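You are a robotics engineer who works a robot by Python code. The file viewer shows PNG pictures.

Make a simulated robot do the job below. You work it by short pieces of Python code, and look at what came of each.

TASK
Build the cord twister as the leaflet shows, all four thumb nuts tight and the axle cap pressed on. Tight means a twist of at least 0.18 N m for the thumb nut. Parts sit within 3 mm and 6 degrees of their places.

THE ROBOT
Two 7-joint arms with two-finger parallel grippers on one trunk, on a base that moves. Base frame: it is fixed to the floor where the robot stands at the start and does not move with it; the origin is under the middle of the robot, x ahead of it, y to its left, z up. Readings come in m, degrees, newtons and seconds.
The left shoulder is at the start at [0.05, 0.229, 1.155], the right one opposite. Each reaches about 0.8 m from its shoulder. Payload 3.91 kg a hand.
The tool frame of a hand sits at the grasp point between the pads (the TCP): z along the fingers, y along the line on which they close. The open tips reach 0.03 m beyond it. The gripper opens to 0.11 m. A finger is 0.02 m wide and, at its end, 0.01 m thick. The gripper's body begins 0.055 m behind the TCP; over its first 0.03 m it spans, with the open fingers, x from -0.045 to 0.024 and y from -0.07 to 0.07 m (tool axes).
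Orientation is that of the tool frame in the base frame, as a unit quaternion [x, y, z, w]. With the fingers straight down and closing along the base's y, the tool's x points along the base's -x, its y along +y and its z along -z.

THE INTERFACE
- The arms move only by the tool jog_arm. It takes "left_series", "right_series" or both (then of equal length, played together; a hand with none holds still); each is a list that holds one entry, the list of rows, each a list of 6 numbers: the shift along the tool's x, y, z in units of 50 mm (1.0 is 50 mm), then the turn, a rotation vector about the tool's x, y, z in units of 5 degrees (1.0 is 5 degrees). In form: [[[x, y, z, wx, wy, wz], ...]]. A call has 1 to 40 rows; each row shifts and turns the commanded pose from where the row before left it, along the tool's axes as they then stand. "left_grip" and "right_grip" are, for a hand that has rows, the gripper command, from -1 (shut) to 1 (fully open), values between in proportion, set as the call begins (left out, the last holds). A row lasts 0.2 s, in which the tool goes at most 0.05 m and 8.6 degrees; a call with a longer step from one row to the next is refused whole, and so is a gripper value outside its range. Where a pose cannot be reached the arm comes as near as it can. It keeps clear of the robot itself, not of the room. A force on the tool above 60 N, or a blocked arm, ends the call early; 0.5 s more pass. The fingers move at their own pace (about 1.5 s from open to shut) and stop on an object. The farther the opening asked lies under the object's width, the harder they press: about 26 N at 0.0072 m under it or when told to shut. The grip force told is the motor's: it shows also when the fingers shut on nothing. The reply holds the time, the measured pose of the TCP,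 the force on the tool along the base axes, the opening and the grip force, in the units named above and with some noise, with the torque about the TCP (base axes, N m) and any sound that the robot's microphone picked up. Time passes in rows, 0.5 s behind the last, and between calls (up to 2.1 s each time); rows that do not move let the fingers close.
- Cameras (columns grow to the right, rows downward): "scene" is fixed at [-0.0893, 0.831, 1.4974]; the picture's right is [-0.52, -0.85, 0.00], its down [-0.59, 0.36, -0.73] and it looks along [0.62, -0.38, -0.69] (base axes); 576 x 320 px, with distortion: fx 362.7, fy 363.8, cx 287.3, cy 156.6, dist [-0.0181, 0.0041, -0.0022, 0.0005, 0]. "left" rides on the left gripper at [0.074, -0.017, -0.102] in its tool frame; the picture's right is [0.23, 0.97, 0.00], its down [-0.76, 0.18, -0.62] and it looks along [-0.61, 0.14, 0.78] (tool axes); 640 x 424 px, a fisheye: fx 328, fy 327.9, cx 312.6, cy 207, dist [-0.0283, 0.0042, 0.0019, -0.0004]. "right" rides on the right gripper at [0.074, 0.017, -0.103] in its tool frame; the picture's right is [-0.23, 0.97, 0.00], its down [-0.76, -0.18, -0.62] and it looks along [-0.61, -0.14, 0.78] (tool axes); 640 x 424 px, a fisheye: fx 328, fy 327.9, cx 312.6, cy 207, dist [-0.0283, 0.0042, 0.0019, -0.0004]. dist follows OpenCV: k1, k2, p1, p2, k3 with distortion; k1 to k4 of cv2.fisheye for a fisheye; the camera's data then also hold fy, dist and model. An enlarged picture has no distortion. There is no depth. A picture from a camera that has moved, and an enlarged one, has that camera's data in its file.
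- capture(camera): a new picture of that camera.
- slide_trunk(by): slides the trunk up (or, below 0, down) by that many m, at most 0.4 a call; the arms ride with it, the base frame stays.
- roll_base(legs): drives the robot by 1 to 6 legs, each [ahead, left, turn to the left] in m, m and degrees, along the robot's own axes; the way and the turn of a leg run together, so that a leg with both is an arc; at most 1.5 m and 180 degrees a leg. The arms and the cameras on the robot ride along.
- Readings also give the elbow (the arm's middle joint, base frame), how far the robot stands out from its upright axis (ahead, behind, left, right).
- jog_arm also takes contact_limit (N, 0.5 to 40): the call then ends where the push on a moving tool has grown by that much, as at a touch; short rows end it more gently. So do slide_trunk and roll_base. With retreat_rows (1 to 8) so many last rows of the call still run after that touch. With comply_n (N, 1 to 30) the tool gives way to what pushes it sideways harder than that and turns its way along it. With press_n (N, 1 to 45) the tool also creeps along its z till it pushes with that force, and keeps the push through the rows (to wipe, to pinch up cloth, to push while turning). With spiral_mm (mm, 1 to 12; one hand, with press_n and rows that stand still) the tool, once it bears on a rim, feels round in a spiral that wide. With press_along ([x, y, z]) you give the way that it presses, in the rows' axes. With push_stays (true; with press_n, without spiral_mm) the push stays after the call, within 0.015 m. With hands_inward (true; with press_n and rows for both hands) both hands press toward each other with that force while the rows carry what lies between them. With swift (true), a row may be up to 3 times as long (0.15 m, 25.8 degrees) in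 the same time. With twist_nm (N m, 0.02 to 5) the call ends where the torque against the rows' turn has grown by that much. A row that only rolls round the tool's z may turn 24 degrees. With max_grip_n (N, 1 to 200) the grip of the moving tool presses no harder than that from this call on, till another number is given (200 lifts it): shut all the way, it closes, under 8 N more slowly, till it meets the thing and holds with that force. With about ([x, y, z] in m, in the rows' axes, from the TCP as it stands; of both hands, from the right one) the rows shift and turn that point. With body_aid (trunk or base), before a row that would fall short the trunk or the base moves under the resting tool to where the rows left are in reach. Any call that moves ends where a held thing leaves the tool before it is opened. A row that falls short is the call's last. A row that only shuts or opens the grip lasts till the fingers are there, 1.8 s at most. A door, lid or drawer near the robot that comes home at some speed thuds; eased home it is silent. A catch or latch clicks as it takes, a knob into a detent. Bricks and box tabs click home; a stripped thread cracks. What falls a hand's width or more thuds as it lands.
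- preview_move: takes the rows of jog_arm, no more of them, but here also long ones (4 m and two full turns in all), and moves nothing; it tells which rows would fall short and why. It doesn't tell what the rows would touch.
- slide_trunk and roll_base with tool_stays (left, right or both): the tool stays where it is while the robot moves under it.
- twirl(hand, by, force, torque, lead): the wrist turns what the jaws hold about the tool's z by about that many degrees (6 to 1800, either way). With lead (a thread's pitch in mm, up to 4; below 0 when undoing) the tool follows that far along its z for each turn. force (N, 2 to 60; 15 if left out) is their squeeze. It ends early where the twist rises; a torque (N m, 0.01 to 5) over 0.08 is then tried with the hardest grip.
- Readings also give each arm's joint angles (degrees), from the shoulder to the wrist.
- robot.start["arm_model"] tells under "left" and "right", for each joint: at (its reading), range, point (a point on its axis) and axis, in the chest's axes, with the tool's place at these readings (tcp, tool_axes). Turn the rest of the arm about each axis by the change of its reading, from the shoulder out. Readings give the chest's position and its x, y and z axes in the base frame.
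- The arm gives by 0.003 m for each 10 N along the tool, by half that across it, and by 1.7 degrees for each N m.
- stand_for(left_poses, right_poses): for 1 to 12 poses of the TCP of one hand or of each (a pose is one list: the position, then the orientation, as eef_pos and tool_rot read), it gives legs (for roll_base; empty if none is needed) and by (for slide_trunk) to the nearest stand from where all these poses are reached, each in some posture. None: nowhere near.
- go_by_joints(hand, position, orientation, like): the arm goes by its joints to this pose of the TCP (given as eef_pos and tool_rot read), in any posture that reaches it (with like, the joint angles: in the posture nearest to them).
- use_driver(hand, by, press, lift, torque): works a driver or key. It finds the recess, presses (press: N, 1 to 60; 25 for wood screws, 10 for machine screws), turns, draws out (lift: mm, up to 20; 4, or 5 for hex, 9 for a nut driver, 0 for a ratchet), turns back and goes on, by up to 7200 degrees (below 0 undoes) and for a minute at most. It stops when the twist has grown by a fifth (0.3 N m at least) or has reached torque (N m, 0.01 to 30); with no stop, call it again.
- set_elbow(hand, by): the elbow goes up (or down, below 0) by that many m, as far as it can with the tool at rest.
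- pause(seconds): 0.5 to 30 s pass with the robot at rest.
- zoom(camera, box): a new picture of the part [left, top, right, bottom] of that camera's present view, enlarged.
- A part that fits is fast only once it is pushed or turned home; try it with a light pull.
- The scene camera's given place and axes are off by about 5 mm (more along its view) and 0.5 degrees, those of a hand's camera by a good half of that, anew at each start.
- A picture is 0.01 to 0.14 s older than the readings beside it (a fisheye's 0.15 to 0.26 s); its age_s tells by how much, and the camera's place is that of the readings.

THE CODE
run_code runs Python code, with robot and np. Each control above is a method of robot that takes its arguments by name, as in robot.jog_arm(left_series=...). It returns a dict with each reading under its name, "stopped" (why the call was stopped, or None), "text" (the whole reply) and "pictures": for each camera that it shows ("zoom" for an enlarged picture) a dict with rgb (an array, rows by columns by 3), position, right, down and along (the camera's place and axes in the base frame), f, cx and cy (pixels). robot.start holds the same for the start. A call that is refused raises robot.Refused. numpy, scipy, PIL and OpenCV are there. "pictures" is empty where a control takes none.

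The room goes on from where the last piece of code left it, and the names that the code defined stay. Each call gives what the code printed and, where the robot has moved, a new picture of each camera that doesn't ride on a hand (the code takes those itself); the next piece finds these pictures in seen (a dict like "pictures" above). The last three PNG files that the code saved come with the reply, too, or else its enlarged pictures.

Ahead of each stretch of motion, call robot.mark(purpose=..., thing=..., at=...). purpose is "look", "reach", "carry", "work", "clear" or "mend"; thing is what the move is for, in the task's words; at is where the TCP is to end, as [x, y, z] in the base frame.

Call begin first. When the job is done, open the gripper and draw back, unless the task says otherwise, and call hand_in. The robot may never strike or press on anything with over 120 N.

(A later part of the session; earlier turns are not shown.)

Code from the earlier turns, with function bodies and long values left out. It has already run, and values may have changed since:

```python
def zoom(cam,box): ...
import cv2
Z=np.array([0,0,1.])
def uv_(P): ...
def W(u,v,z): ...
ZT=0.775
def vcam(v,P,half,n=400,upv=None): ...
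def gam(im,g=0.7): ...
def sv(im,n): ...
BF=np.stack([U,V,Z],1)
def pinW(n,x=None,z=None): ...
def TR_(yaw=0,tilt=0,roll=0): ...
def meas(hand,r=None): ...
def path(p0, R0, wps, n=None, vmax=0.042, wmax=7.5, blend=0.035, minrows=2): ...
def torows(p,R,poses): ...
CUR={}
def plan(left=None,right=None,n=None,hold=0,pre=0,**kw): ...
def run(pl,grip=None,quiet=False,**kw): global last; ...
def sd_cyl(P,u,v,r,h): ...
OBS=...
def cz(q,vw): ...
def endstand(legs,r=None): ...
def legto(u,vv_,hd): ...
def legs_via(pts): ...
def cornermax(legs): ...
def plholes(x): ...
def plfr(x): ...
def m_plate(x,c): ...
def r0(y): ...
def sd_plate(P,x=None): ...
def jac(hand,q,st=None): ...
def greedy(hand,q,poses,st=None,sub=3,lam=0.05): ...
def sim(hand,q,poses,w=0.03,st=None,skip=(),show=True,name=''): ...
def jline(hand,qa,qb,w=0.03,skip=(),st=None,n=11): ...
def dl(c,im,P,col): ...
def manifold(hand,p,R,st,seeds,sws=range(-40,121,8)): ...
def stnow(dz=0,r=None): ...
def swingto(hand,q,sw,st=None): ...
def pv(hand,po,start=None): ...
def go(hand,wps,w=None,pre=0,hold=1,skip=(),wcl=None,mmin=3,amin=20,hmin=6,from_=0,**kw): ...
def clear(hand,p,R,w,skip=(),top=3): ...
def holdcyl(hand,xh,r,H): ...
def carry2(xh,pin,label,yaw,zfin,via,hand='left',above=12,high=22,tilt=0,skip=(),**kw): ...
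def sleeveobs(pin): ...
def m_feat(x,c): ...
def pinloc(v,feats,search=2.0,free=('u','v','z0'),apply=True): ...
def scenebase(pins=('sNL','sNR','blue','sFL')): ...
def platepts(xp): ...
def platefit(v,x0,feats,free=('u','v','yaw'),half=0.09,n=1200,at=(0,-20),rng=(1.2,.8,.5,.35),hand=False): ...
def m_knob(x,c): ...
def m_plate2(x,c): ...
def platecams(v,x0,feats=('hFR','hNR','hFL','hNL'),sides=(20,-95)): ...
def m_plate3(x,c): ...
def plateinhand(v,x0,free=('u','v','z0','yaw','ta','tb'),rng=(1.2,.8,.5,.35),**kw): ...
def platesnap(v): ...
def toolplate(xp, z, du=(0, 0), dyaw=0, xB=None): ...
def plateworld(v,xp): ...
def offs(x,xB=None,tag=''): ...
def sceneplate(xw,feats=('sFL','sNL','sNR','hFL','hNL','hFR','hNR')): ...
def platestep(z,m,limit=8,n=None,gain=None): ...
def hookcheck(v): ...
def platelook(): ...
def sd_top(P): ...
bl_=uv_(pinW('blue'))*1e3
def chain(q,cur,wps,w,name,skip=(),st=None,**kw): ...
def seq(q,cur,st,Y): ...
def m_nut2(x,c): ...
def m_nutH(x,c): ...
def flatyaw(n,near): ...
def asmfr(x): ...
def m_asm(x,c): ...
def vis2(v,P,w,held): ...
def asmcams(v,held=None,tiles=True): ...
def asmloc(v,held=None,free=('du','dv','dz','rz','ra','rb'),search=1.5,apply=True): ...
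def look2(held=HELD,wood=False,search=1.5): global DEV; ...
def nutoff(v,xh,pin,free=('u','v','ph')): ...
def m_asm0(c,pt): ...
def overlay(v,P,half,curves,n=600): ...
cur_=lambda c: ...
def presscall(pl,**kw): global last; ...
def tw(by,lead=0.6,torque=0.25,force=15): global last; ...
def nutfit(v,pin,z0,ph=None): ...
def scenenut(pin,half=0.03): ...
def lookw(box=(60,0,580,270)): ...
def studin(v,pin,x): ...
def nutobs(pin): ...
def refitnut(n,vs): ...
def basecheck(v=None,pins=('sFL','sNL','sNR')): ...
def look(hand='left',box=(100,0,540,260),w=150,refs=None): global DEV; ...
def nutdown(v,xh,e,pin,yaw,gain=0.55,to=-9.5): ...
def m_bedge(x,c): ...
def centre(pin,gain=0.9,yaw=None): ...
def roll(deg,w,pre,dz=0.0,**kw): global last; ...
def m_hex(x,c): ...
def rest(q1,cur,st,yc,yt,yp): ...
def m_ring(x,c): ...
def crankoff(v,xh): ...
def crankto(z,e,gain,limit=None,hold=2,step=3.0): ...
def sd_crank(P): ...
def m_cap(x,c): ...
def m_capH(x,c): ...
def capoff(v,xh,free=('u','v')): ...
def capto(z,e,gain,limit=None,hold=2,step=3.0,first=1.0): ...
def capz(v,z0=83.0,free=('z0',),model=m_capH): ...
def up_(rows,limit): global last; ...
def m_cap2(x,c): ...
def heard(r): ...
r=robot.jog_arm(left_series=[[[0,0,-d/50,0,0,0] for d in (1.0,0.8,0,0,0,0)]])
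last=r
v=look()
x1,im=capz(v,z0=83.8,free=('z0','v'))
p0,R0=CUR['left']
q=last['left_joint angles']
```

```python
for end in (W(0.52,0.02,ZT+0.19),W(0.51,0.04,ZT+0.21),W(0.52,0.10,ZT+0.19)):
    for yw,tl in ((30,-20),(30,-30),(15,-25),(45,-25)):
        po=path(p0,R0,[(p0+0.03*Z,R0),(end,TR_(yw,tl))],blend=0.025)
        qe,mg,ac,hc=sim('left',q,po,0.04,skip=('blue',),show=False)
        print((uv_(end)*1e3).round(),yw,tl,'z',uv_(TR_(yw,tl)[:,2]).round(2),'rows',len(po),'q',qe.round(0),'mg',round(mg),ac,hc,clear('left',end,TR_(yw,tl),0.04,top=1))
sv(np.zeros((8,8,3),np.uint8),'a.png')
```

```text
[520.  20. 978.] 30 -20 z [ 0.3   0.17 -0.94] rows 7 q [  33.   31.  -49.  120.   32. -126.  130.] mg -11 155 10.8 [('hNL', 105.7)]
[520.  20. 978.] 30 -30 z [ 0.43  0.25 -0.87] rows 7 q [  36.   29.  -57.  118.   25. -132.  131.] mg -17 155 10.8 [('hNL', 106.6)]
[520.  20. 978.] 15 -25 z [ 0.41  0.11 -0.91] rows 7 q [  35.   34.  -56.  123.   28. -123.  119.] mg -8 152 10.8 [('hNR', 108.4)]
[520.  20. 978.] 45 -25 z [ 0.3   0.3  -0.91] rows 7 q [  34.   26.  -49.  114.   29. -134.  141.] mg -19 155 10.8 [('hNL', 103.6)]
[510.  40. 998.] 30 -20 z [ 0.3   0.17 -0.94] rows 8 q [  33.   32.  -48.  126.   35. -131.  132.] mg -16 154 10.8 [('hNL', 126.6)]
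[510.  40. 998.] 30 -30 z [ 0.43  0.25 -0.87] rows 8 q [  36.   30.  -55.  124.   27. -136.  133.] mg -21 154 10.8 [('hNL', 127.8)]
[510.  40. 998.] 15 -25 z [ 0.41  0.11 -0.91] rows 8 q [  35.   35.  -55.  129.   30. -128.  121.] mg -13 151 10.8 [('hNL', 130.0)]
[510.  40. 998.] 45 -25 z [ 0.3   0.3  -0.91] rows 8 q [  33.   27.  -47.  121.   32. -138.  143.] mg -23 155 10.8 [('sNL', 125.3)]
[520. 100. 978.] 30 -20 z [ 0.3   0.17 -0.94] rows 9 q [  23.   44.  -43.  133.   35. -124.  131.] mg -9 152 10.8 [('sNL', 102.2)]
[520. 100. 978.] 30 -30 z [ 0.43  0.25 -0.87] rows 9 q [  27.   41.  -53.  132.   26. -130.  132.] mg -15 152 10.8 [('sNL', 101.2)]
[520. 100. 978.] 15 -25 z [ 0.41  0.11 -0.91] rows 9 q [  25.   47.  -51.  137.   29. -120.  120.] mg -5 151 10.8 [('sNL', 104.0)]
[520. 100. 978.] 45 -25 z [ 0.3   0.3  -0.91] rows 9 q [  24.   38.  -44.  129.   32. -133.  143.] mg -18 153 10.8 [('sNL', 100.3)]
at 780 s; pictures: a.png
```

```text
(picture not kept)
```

```python
for end in (W(0.52,0.04,ZT+0.21),W(0.52,0.08,ZT+0.21)):
    for yw,tl,rl in ((20,0,20),(20,0,-20),(10,0,25),(10,0,-25),(0,-10,20),(0,-10,-20)):
        Re=TR_(yw,tl,rl); po=path(p0,R0,[(p0+0.04*Z,R0),(end,Re)],blend=0.025)
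        qe,mg,ac,hc=sim('left',q,po,0.04,skip=('blue',),show=False)
        print((uv_(end)*1e3).round(),yw,tl,rl,'z',uv_(Re[:,2]).round(2),'rows',len(po),'q',qe.round(0),'mg',round(mg),ac,hc,clear('left',end,Re,0.04,top=1))
sv(np.zeros((8,8,3),np.uint8),'a.png')
```

```text
[520.  40. 998.] 20 0 20 z [ 0.12 -0.32 -0.94] rows 8 q [ 14.  48. -28. 136.  45. -95. 117.] mg 8 153 10.8 [('sNL', 118.5)]
[520.  40. 998.] 20 0 -20 z [-0.12  0.32 -0.94] rows 8 q [  35.   30.  -37.  110.   59. -134.  119.] mg -19 153 10.8 [('sNL', 117.1)]
[520.  40. 998.] 10 0 25 z [ 0.07 -0.42 -0.91] rows 8 q [ 10.  53. -24. 136.  48. -84. 106.] mg 8 152 10.8 [('sNL', 115.5)]
[520.  40. 998.] 10 0 -25 z [-0.07  0.42 -0.91] rows 8 q [  38.   29.  -42.  107.   59. -137.  111.] mg -22 153 10.8 [('sNL', 116.8)]
[520.  40. 998.] 0 -10 20 z [ 0.17 -0.34 -0.93] rows 8 q [ 17.  52. -34. 137.  42. -91. 104.] mg 7 151 10.8 [('sNL', 115.6)]
[520.  40. 998.] 0 -10 -20 z [ 0.17  0.34 -0.93] rows 9 q [  40.   33.  -51.  116.   50. -133.  103.] mg -18 150 10.7 [('sNL', 120.3)]
[520.  80. 998.] 20 0 20 z [ 0.12 -0.32 -0.94] rows 9 q [  4.  57. -20. 141.  48. -89. 117.] mg 3 152 10.7 [('sNL', 123.6)]
[520.  80. 998.] 20 0 -20 z [-0.12  0.32 -0.94] rows 9 q [  30.   37.  -34.  117.   62. -133.  119.] mg -18 151 10.7 [('sNL', 113.8)]
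[520.  80. 998.] 10 0 25 z [ 0.07 -0.42 -0.91] rows 9 q [ -3.  62. -15. 141.  52. -77. 106.] mg 3 152 10.7 [('sNL', 120.1)]
[520.  80. 998.] 10 0 -25 z [-0.07  0.42 -0.91] rows 9 q [  33.   36.  -40.  115.   61. -136.  112.] mg -21 150 10.7 [('sNL', 113.7)]
[520.  80. 998.] 0 -10 20 z [ 0.17 -0.34 -0.93] rows 9 q [  7.  62. -27. 142.  45. -84. 104.] mg 2 151 10.7 [('sNL', 120.8)]
[520.  80. 998.] 0 -10 -20 z [ 0.17  0.34 -0.93] rows 9 q [  36.   39.  -49.  124.   51. -132.  104.] mg -17 148 10.7 [('sNL', 115.7)]
at 780 s; pictures: a.png
```

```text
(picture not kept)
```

```python
end=W(0.535,0.02,ZT+0.215); Re=TR_(15,5,15)
wps=[(p0+0.04*Z,R0),(end,Re)]
po=path(p0,R0,wps,blend=0.025)
qe,mg,ac,hc=sim('left',q,po,0.04,skip=('blue',))
assert mg>=8 and hc>8
robot.mark(purpose='clear',thing='let go of the axle cap and draw back from the cord twister',at=end.tolist())
pl=plan(left=wps,pre=3,hold=2,blend=0.025)
t=robot.preview_move(left_series=[torows(*CUR['left'],pl['left'])])['text']; assert 'every row' in t,t
r=run(pl,grip={'left':0.04},max_grip_n=200); print(heard(r),r['stopped'])
v=look()
zs=zoom('scene',(296,62,400,150))
c=vcam(v,pinW('blue',z=50)+BF[:,1]*0.045,0.15,900)
sv(np.hstack([cv2.resize(gam(v.base['rgb']),(905,600)),cv2.resize(gam(zs['rgb'],0.8),(709,600))]),'a.png'); sv(gam(c['rgb'],0.7),'b.png')
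```

```text
rows 7 end q [ 21.  44. -27. 126.  55. -99. 108.] sw -39 margin J6 11 @2 arm ((152, 'leaf'), 3) hand ((10.8, 'capon'), 0) maxstep 14.0
left err mm [-1.4  1.5  2. ]
left uvz [ 533.6   21.5 1004.7] ang [ 13.75   4.61 -14.96] F [1.1 0.8 0.7] M [-0.01 -0.04  0.  ] w 0.0399 0.1 q [23.9, 47.1, -30.2, 126.8, 57.2, -97.0, 110.1] elb [0.55 0.35 1.08]
t 783.2 chest z 1.2746 stopped: None ["left joints allow a turn about the tool's z of: [290.0, -70.0]", 'stops so far: 2']
[] None
loc 1995 corr [ 0.08  0.63  0.21 -0.07 -0.05 -0.24] tool [ 534.93   20.83 1004.08] [ 13.48   4.62 -14.92]
dev [-0.1  0.8  1.4]
at 783 s; pictures: scene, a.png, b.png
```

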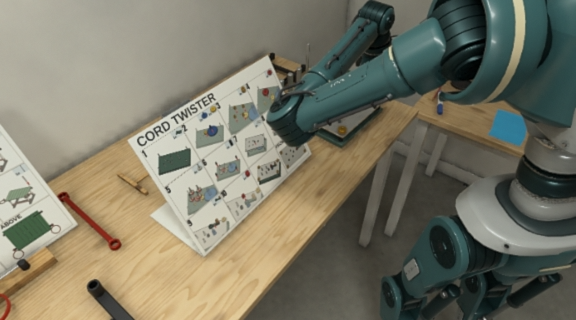

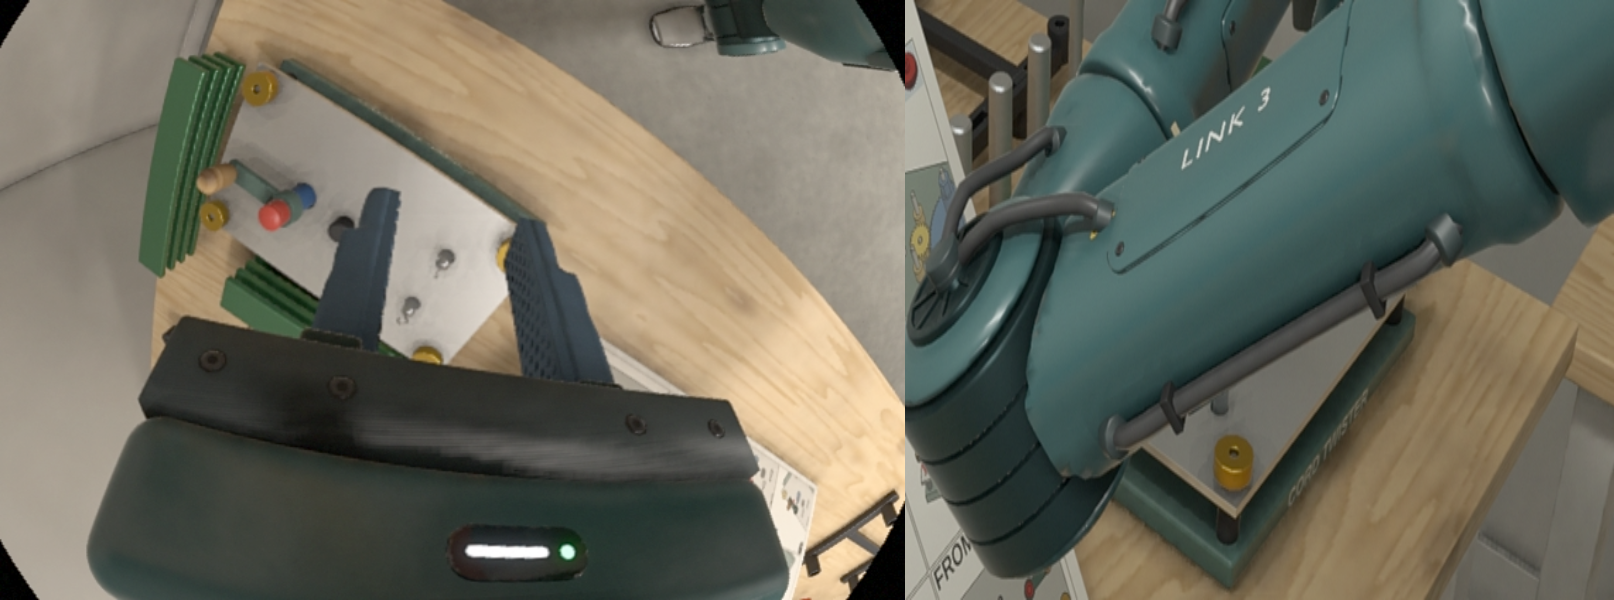

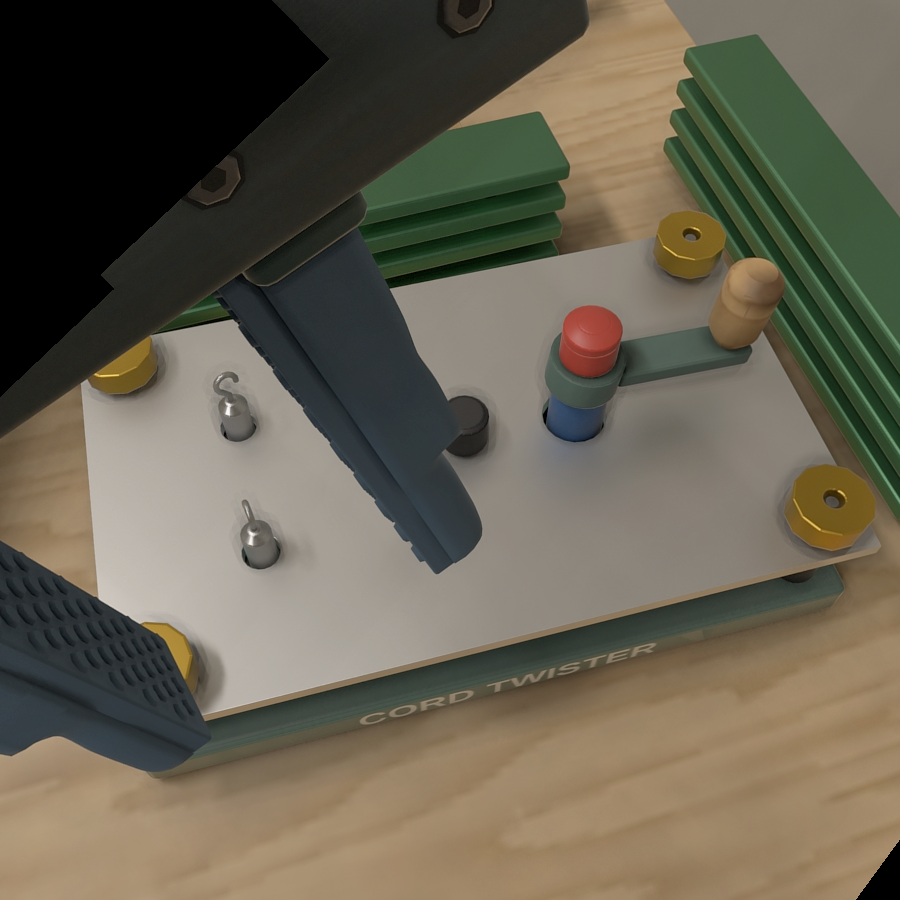

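```python
x1,im=capz(v,z0=83.8,free=('z0','v'),model=m_cap2)
zl=zoom('scene',(130,45,330,260))
rr=robot.capture(camera='right')['pictures']['right']
sv(np.hstack([im,cv2.resize(gam(rr['rgb']),(905,600))]),'a.png')
z2=zoom('scene',(236,95,320,200))
sv(np.hstack([cv2.resize(gam(zl['rgb'],0.9),(837,900),interpolation=cv2.INTER_CUBIC),cv2.resize(gam(z2['rgb'],0.9),(720,900),interpolation=cv2.INTER_CUBIC)]),'b.png')
import glob,os; print([f for f in os.listdir('.') if f.endswith('.png')][:60])
```

```text
{'u': 638.04, 'v': -92.07, 'r': 8.95, 'H': 12.7, 'z0': 83.44, 'ta': 0.0, 'tb': 0.0, '_rms': 0.05}
['r.png', 'leaf.png', 'a.png', 'c.png', 'z0.png', 'z1.png', 'n.png', 'l.png', 'z.png', 'z2.png', 'f.png', 'b.png']
at 783 s; pictures: a.png, b.png
```

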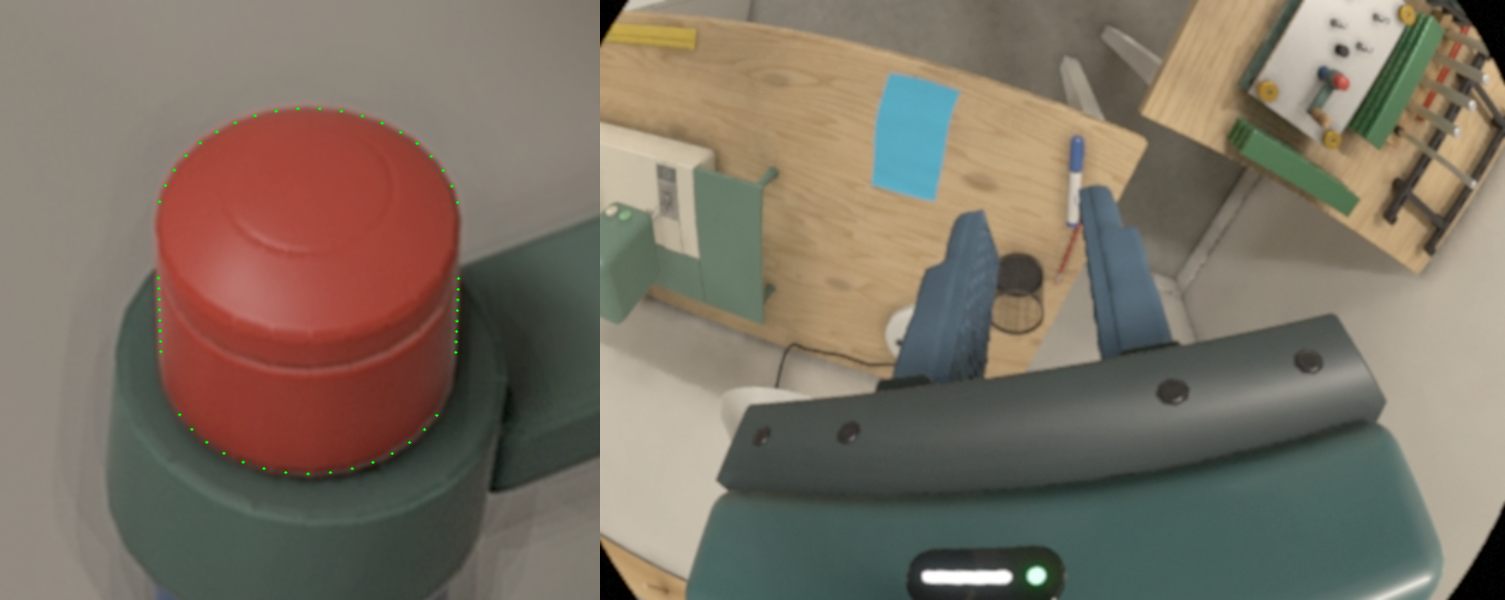

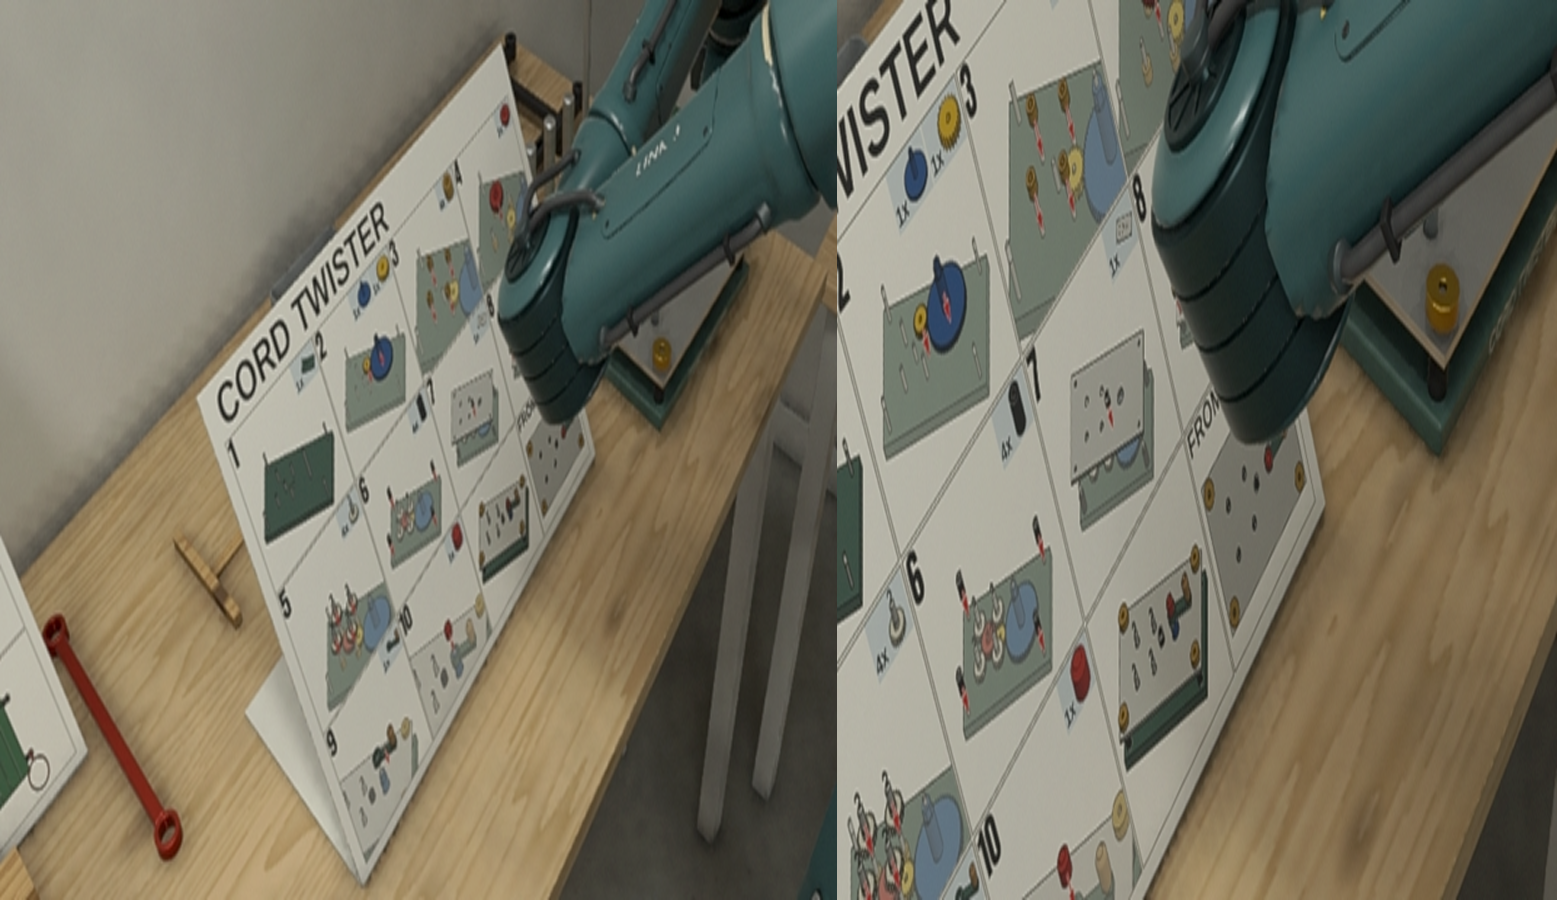

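Request:
hand_in()

```text
Handed in.
```

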